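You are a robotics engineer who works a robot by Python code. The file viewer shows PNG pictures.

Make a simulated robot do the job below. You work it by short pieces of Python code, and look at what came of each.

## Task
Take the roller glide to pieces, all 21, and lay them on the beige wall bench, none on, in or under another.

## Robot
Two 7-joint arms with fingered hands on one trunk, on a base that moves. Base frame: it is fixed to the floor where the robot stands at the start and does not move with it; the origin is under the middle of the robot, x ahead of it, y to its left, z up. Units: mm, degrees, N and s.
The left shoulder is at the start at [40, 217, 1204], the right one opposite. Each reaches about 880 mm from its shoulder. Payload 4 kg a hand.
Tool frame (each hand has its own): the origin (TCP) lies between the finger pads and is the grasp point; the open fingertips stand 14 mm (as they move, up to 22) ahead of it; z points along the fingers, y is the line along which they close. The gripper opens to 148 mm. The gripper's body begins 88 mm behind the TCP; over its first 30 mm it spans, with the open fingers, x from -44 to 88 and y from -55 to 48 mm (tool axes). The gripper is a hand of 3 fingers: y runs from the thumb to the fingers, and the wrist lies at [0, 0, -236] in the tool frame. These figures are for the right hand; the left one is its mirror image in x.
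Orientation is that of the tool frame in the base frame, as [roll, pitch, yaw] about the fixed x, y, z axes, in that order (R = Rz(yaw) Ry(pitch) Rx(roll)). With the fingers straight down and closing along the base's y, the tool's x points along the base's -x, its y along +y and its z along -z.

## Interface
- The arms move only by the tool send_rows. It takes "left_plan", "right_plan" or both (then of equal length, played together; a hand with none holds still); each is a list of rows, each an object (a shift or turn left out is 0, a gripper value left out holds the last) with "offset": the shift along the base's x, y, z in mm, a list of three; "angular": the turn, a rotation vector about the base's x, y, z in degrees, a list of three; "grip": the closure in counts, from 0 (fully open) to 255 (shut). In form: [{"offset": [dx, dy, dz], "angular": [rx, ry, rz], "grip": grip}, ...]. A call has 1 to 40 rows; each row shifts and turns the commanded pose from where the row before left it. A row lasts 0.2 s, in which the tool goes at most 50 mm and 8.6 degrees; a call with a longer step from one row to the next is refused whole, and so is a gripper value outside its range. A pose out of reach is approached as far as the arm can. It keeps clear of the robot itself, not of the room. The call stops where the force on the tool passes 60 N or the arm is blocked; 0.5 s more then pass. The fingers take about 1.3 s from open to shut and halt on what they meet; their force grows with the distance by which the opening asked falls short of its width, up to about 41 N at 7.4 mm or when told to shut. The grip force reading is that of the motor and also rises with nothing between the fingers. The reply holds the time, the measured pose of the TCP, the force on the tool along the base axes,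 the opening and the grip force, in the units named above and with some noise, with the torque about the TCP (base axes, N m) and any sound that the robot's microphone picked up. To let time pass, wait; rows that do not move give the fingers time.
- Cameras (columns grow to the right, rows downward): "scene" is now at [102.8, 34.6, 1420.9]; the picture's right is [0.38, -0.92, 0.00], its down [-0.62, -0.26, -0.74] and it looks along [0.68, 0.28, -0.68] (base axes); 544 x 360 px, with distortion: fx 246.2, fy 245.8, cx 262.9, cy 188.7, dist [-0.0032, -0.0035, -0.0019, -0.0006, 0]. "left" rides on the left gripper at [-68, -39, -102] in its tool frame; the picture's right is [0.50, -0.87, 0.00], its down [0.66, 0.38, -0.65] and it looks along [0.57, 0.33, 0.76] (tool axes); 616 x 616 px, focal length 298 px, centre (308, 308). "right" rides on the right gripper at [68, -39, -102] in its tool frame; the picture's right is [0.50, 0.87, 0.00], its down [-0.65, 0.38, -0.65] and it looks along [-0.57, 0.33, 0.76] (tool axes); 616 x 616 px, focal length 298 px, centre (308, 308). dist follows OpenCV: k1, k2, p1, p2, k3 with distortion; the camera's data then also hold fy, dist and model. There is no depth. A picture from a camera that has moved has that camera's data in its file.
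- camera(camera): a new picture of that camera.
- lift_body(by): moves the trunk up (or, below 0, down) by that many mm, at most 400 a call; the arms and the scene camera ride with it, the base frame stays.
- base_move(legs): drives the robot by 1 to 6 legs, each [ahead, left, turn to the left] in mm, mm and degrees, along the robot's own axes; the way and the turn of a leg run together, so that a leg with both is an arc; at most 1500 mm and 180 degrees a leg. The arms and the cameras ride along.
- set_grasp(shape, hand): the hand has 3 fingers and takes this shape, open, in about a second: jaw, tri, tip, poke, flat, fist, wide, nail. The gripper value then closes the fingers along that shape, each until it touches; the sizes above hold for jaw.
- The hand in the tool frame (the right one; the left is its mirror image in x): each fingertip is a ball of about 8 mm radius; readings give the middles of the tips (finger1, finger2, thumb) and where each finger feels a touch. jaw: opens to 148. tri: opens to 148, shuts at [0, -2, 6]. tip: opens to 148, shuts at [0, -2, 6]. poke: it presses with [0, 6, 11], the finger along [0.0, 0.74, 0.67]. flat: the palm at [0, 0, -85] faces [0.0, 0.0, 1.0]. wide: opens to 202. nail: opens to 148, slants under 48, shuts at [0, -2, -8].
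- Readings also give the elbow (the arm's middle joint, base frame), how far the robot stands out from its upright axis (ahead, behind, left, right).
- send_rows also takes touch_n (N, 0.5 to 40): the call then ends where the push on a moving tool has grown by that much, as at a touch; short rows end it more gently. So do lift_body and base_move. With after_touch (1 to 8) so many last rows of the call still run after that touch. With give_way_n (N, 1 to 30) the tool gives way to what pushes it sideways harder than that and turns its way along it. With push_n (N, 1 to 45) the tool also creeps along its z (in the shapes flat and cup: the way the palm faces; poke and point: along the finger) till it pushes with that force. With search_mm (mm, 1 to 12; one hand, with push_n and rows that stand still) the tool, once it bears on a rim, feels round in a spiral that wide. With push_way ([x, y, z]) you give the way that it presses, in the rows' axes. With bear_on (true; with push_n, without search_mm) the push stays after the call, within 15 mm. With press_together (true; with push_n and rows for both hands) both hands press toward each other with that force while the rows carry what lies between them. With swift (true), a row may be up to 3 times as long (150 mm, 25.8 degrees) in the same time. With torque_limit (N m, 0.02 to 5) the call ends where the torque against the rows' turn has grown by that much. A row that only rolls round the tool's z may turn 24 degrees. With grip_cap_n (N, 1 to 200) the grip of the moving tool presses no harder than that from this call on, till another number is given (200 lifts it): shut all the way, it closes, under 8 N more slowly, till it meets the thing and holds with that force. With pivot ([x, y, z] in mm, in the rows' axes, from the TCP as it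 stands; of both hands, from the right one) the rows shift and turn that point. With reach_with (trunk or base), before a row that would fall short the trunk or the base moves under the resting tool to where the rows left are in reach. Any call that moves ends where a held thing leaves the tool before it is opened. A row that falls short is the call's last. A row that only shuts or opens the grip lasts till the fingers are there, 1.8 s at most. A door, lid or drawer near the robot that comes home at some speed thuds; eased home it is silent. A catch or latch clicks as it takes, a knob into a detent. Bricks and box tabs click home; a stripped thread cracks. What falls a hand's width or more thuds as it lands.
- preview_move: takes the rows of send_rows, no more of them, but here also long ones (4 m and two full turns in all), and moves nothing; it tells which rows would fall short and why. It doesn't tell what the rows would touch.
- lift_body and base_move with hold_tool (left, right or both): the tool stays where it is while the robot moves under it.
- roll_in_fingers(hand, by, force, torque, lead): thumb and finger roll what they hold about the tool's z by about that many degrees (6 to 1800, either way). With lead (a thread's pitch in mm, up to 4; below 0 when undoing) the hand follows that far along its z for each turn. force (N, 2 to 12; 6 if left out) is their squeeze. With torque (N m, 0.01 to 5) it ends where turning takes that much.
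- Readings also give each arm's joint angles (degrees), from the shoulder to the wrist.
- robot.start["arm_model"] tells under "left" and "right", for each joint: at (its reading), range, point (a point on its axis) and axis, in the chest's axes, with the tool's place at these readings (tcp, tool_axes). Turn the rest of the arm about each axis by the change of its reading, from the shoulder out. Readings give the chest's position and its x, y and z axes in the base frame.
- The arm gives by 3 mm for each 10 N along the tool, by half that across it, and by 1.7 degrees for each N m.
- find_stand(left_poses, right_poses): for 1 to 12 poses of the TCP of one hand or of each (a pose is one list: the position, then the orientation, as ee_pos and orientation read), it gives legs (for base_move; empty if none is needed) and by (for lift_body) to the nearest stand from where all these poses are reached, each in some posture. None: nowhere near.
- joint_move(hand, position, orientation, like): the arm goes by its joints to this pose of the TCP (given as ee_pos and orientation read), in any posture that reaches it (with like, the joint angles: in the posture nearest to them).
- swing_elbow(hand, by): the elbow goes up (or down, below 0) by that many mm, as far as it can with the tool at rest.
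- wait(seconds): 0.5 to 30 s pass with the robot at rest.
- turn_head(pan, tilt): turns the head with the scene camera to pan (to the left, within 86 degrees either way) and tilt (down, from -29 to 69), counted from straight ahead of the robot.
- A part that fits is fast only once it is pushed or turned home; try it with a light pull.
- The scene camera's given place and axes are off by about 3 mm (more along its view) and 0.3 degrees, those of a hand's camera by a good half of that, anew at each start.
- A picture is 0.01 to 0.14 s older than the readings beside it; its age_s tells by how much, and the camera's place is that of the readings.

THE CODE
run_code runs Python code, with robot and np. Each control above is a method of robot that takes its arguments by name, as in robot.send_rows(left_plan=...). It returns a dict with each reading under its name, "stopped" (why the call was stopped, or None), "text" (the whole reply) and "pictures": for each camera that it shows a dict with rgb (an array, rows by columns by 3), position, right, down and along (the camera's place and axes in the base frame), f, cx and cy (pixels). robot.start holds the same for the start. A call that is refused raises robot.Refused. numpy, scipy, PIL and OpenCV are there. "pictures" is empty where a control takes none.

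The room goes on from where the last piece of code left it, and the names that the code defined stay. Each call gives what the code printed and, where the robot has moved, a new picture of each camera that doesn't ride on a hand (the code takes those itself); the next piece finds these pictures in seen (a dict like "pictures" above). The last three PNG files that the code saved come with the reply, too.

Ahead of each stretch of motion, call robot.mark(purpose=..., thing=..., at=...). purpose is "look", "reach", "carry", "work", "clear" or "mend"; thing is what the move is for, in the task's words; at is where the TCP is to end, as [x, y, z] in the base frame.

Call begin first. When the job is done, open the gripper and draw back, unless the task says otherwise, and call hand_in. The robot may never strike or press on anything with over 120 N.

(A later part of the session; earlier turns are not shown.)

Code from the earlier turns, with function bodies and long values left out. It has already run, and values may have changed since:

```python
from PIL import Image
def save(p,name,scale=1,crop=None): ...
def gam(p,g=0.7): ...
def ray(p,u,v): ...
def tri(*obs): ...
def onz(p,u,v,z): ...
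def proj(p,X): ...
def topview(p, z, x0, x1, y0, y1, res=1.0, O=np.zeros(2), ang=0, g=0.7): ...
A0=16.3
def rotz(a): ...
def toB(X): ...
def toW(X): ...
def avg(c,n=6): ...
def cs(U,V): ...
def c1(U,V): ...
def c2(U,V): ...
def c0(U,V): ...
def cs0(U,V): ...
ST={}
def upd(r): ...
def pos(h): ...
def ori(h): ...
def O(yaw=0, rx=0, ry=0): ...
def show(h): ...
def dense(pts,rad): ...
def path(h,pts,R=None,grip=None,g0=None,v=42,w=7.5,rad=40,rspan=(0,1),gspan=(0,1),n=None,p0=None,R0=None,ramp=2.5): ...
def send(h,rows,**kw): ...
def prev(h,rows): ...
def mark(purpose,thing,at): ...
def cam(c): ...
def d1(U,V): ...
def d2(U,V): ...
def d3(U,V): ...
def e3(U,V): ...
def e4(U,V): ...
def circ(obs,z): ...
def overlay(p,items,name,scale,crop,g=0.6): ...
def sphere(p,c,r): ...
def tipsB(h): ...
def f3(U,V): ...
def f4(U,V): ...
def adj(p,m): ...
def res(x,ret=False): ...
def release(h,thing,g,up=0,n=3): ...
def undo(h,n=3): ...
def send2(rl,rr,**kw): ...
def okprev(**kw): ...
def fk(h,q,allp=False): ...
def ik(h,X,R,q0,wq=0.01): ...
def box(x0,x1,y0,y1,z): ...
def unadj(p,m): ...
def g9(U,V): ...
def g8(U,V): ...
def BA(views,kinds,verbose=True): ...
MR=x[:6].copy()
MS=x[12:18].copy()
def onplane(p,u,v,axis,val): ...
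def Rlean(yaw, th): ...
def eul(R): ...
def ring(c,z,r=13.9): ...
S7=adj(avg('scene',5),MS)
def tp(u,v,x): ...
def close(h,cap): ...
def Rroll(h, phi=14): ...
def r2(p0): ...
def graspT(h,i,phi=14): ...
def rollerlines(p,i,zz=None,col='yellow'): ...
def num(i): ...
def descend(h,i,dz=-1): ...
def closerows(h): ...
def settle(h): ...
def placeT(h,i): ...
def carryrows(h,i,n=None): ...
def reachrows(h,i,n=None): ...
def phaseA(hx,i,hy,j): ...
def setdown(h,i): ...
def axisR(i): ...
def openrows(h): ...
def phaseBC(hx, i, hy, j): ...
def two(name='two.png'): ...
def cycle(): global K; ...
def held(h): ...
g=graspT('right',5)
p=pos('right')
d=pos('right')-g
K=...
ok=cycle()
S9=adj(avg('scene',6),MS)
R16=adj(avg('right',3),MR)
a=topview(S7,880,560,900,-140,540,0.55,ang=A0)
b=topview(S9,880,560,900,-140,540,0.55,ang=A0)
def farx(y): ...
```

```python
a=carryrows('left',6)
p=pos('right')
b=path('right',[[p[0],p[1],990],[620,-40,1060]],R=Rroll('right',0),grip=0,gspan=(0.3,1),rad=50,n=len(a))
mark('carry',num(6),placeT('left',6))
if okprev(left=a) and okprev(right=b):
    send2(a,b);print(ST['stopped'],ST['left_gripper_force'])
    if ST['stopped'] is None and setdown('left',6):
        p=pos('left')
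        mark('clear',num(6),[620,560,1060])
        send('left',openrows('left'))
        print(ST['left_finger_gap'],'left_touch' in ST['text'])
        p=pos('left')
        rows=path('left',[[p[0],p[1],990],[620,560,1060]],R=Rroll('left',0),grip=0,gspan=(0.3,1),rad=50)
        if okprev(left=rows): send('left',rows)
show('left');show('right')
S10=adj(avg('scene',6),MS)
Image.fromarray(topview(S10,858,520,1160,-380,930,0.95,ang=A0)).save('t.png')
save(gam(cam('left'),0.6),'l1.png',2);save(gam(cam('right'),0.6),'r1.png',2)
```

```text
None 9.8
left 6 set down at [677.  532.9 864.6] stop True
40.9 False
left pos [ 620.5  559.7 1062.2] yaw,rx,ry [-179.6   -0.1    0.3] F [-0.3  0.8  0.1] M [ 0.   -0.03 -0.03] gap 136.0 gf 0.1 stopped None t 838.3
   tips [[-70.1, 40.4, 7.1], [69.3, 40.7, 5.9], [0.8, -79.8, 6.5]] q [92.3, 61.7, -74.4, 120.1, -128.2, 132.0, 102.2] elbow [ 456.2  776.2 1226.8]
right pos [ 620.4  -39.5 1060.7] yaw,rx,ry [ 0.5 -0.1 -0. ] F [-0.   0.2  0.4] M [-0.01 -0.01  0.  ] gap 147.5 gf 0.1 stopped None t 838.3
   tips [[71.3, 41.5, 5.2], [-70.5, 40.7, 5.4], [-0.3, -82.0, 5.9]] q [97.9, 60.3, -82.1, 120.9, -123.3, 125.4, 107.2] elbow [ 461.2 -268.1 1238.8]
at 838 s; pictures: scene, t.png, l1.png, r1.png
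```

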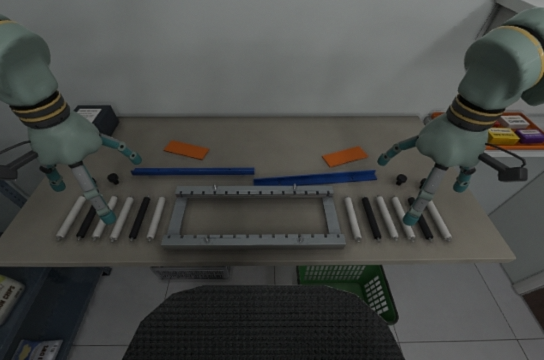

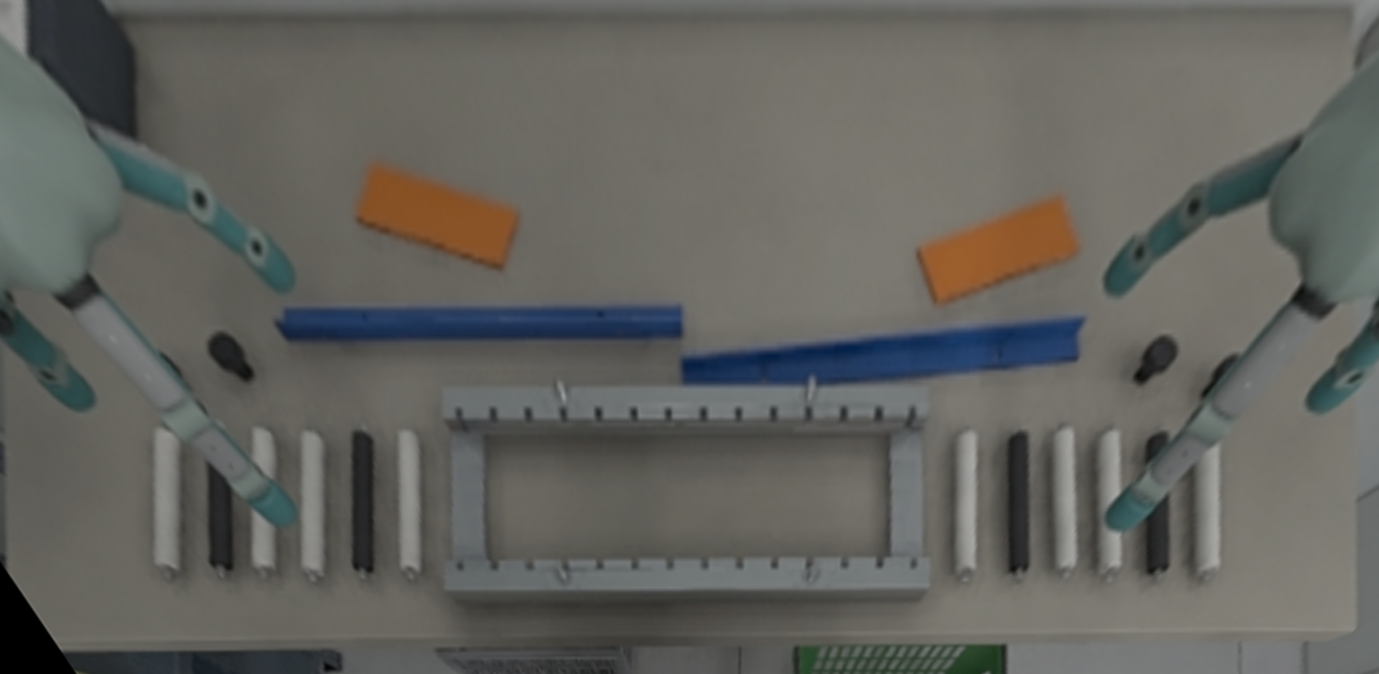

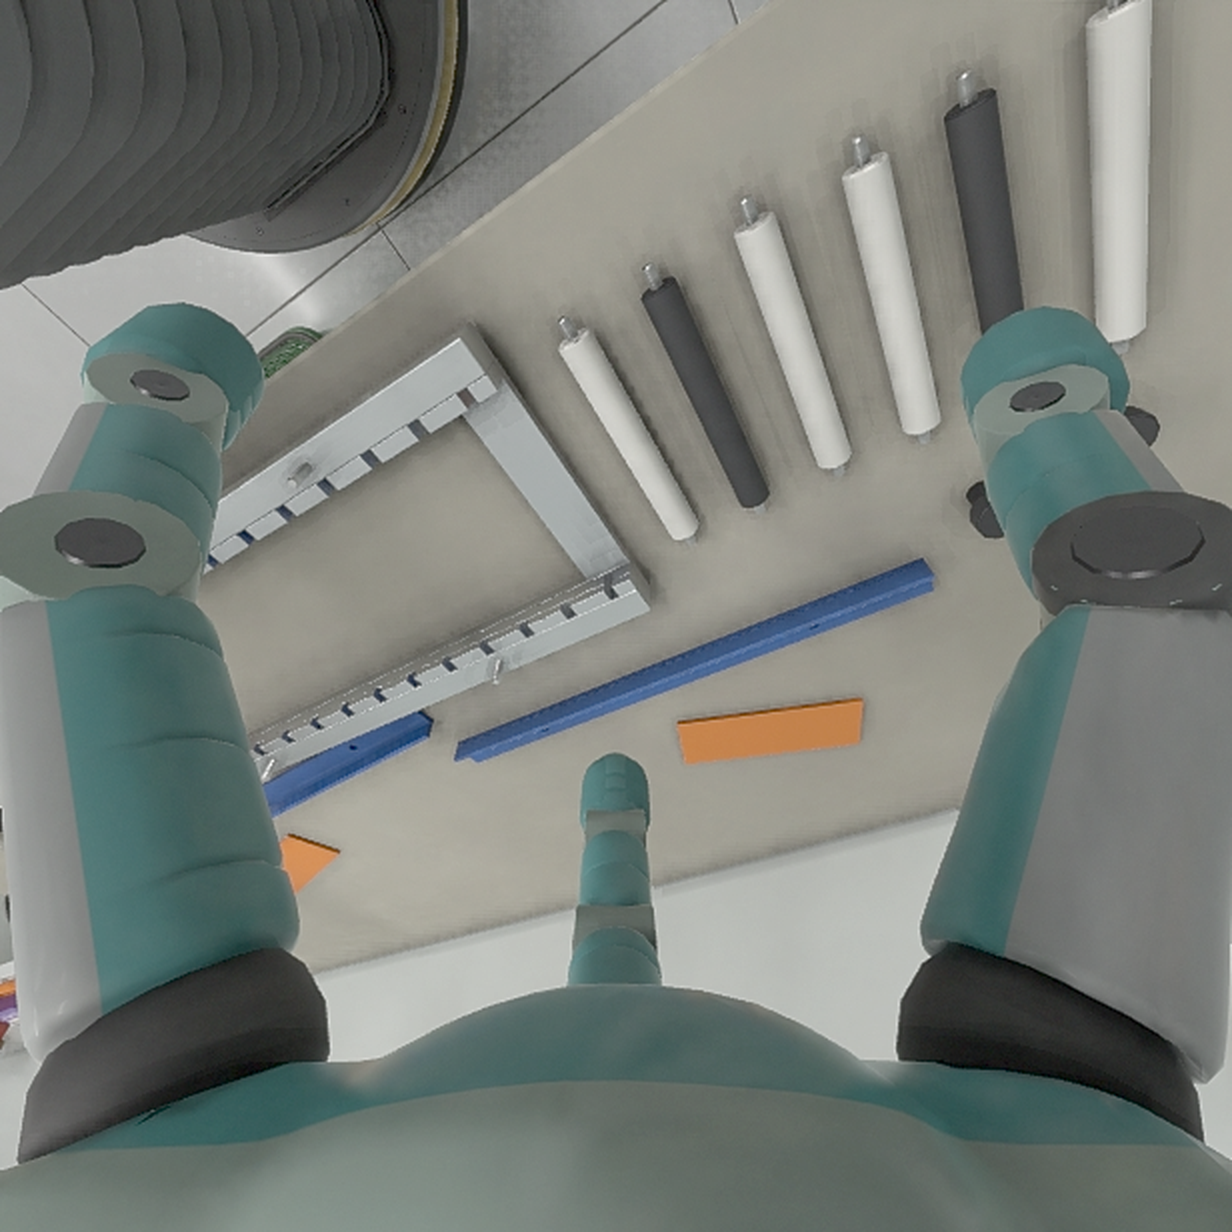

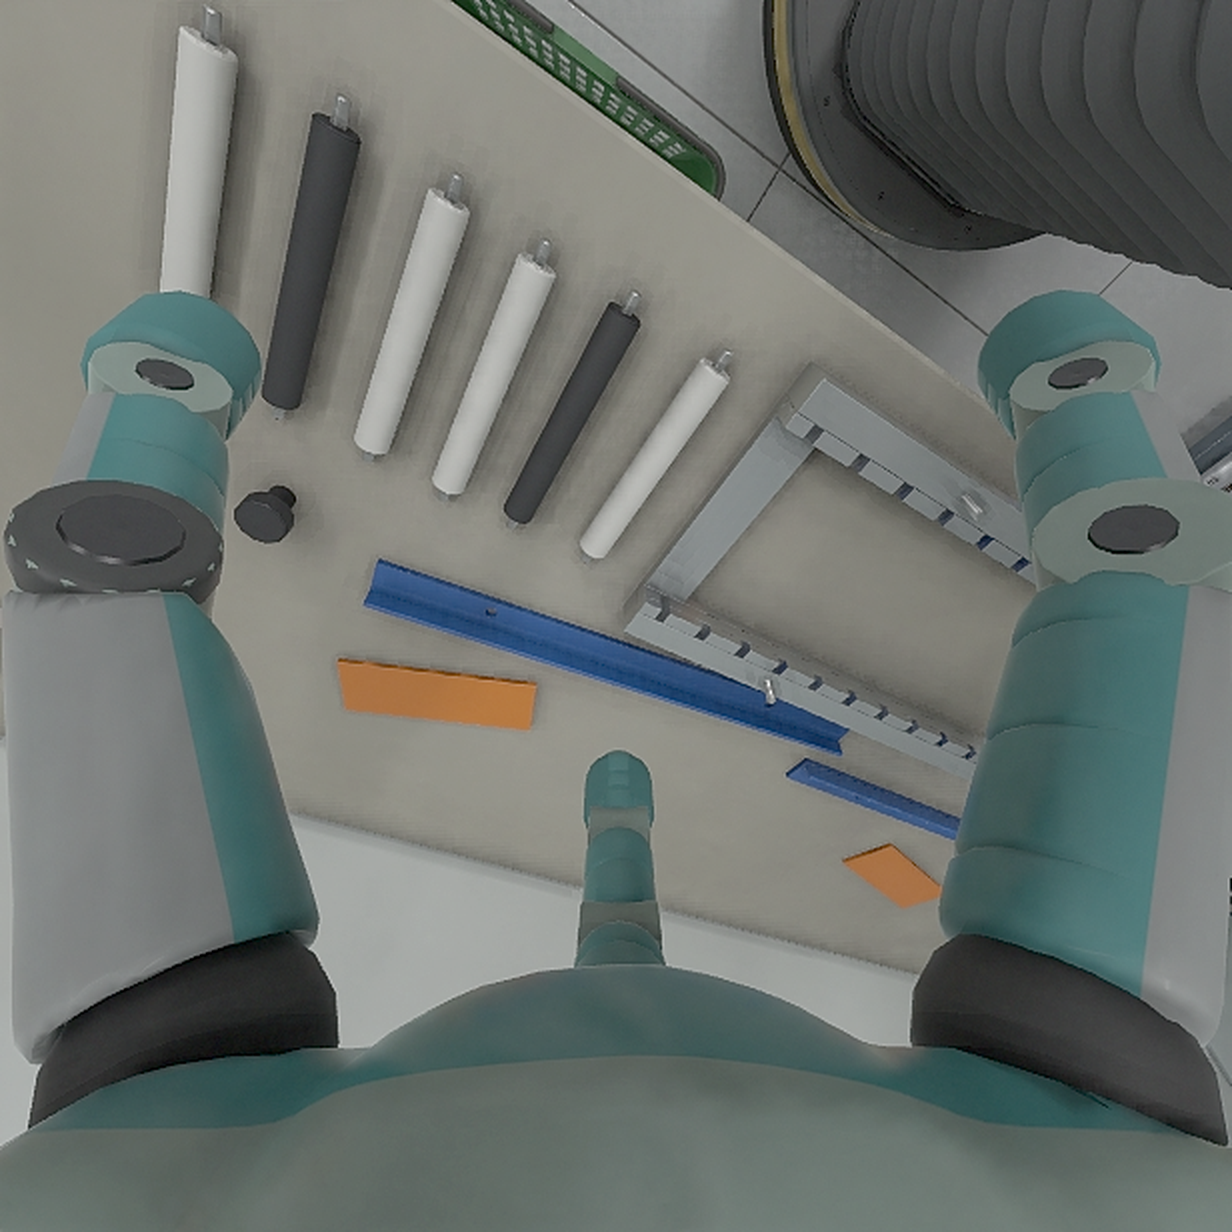

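Request:
hand_in()

```text
Handed in.
```

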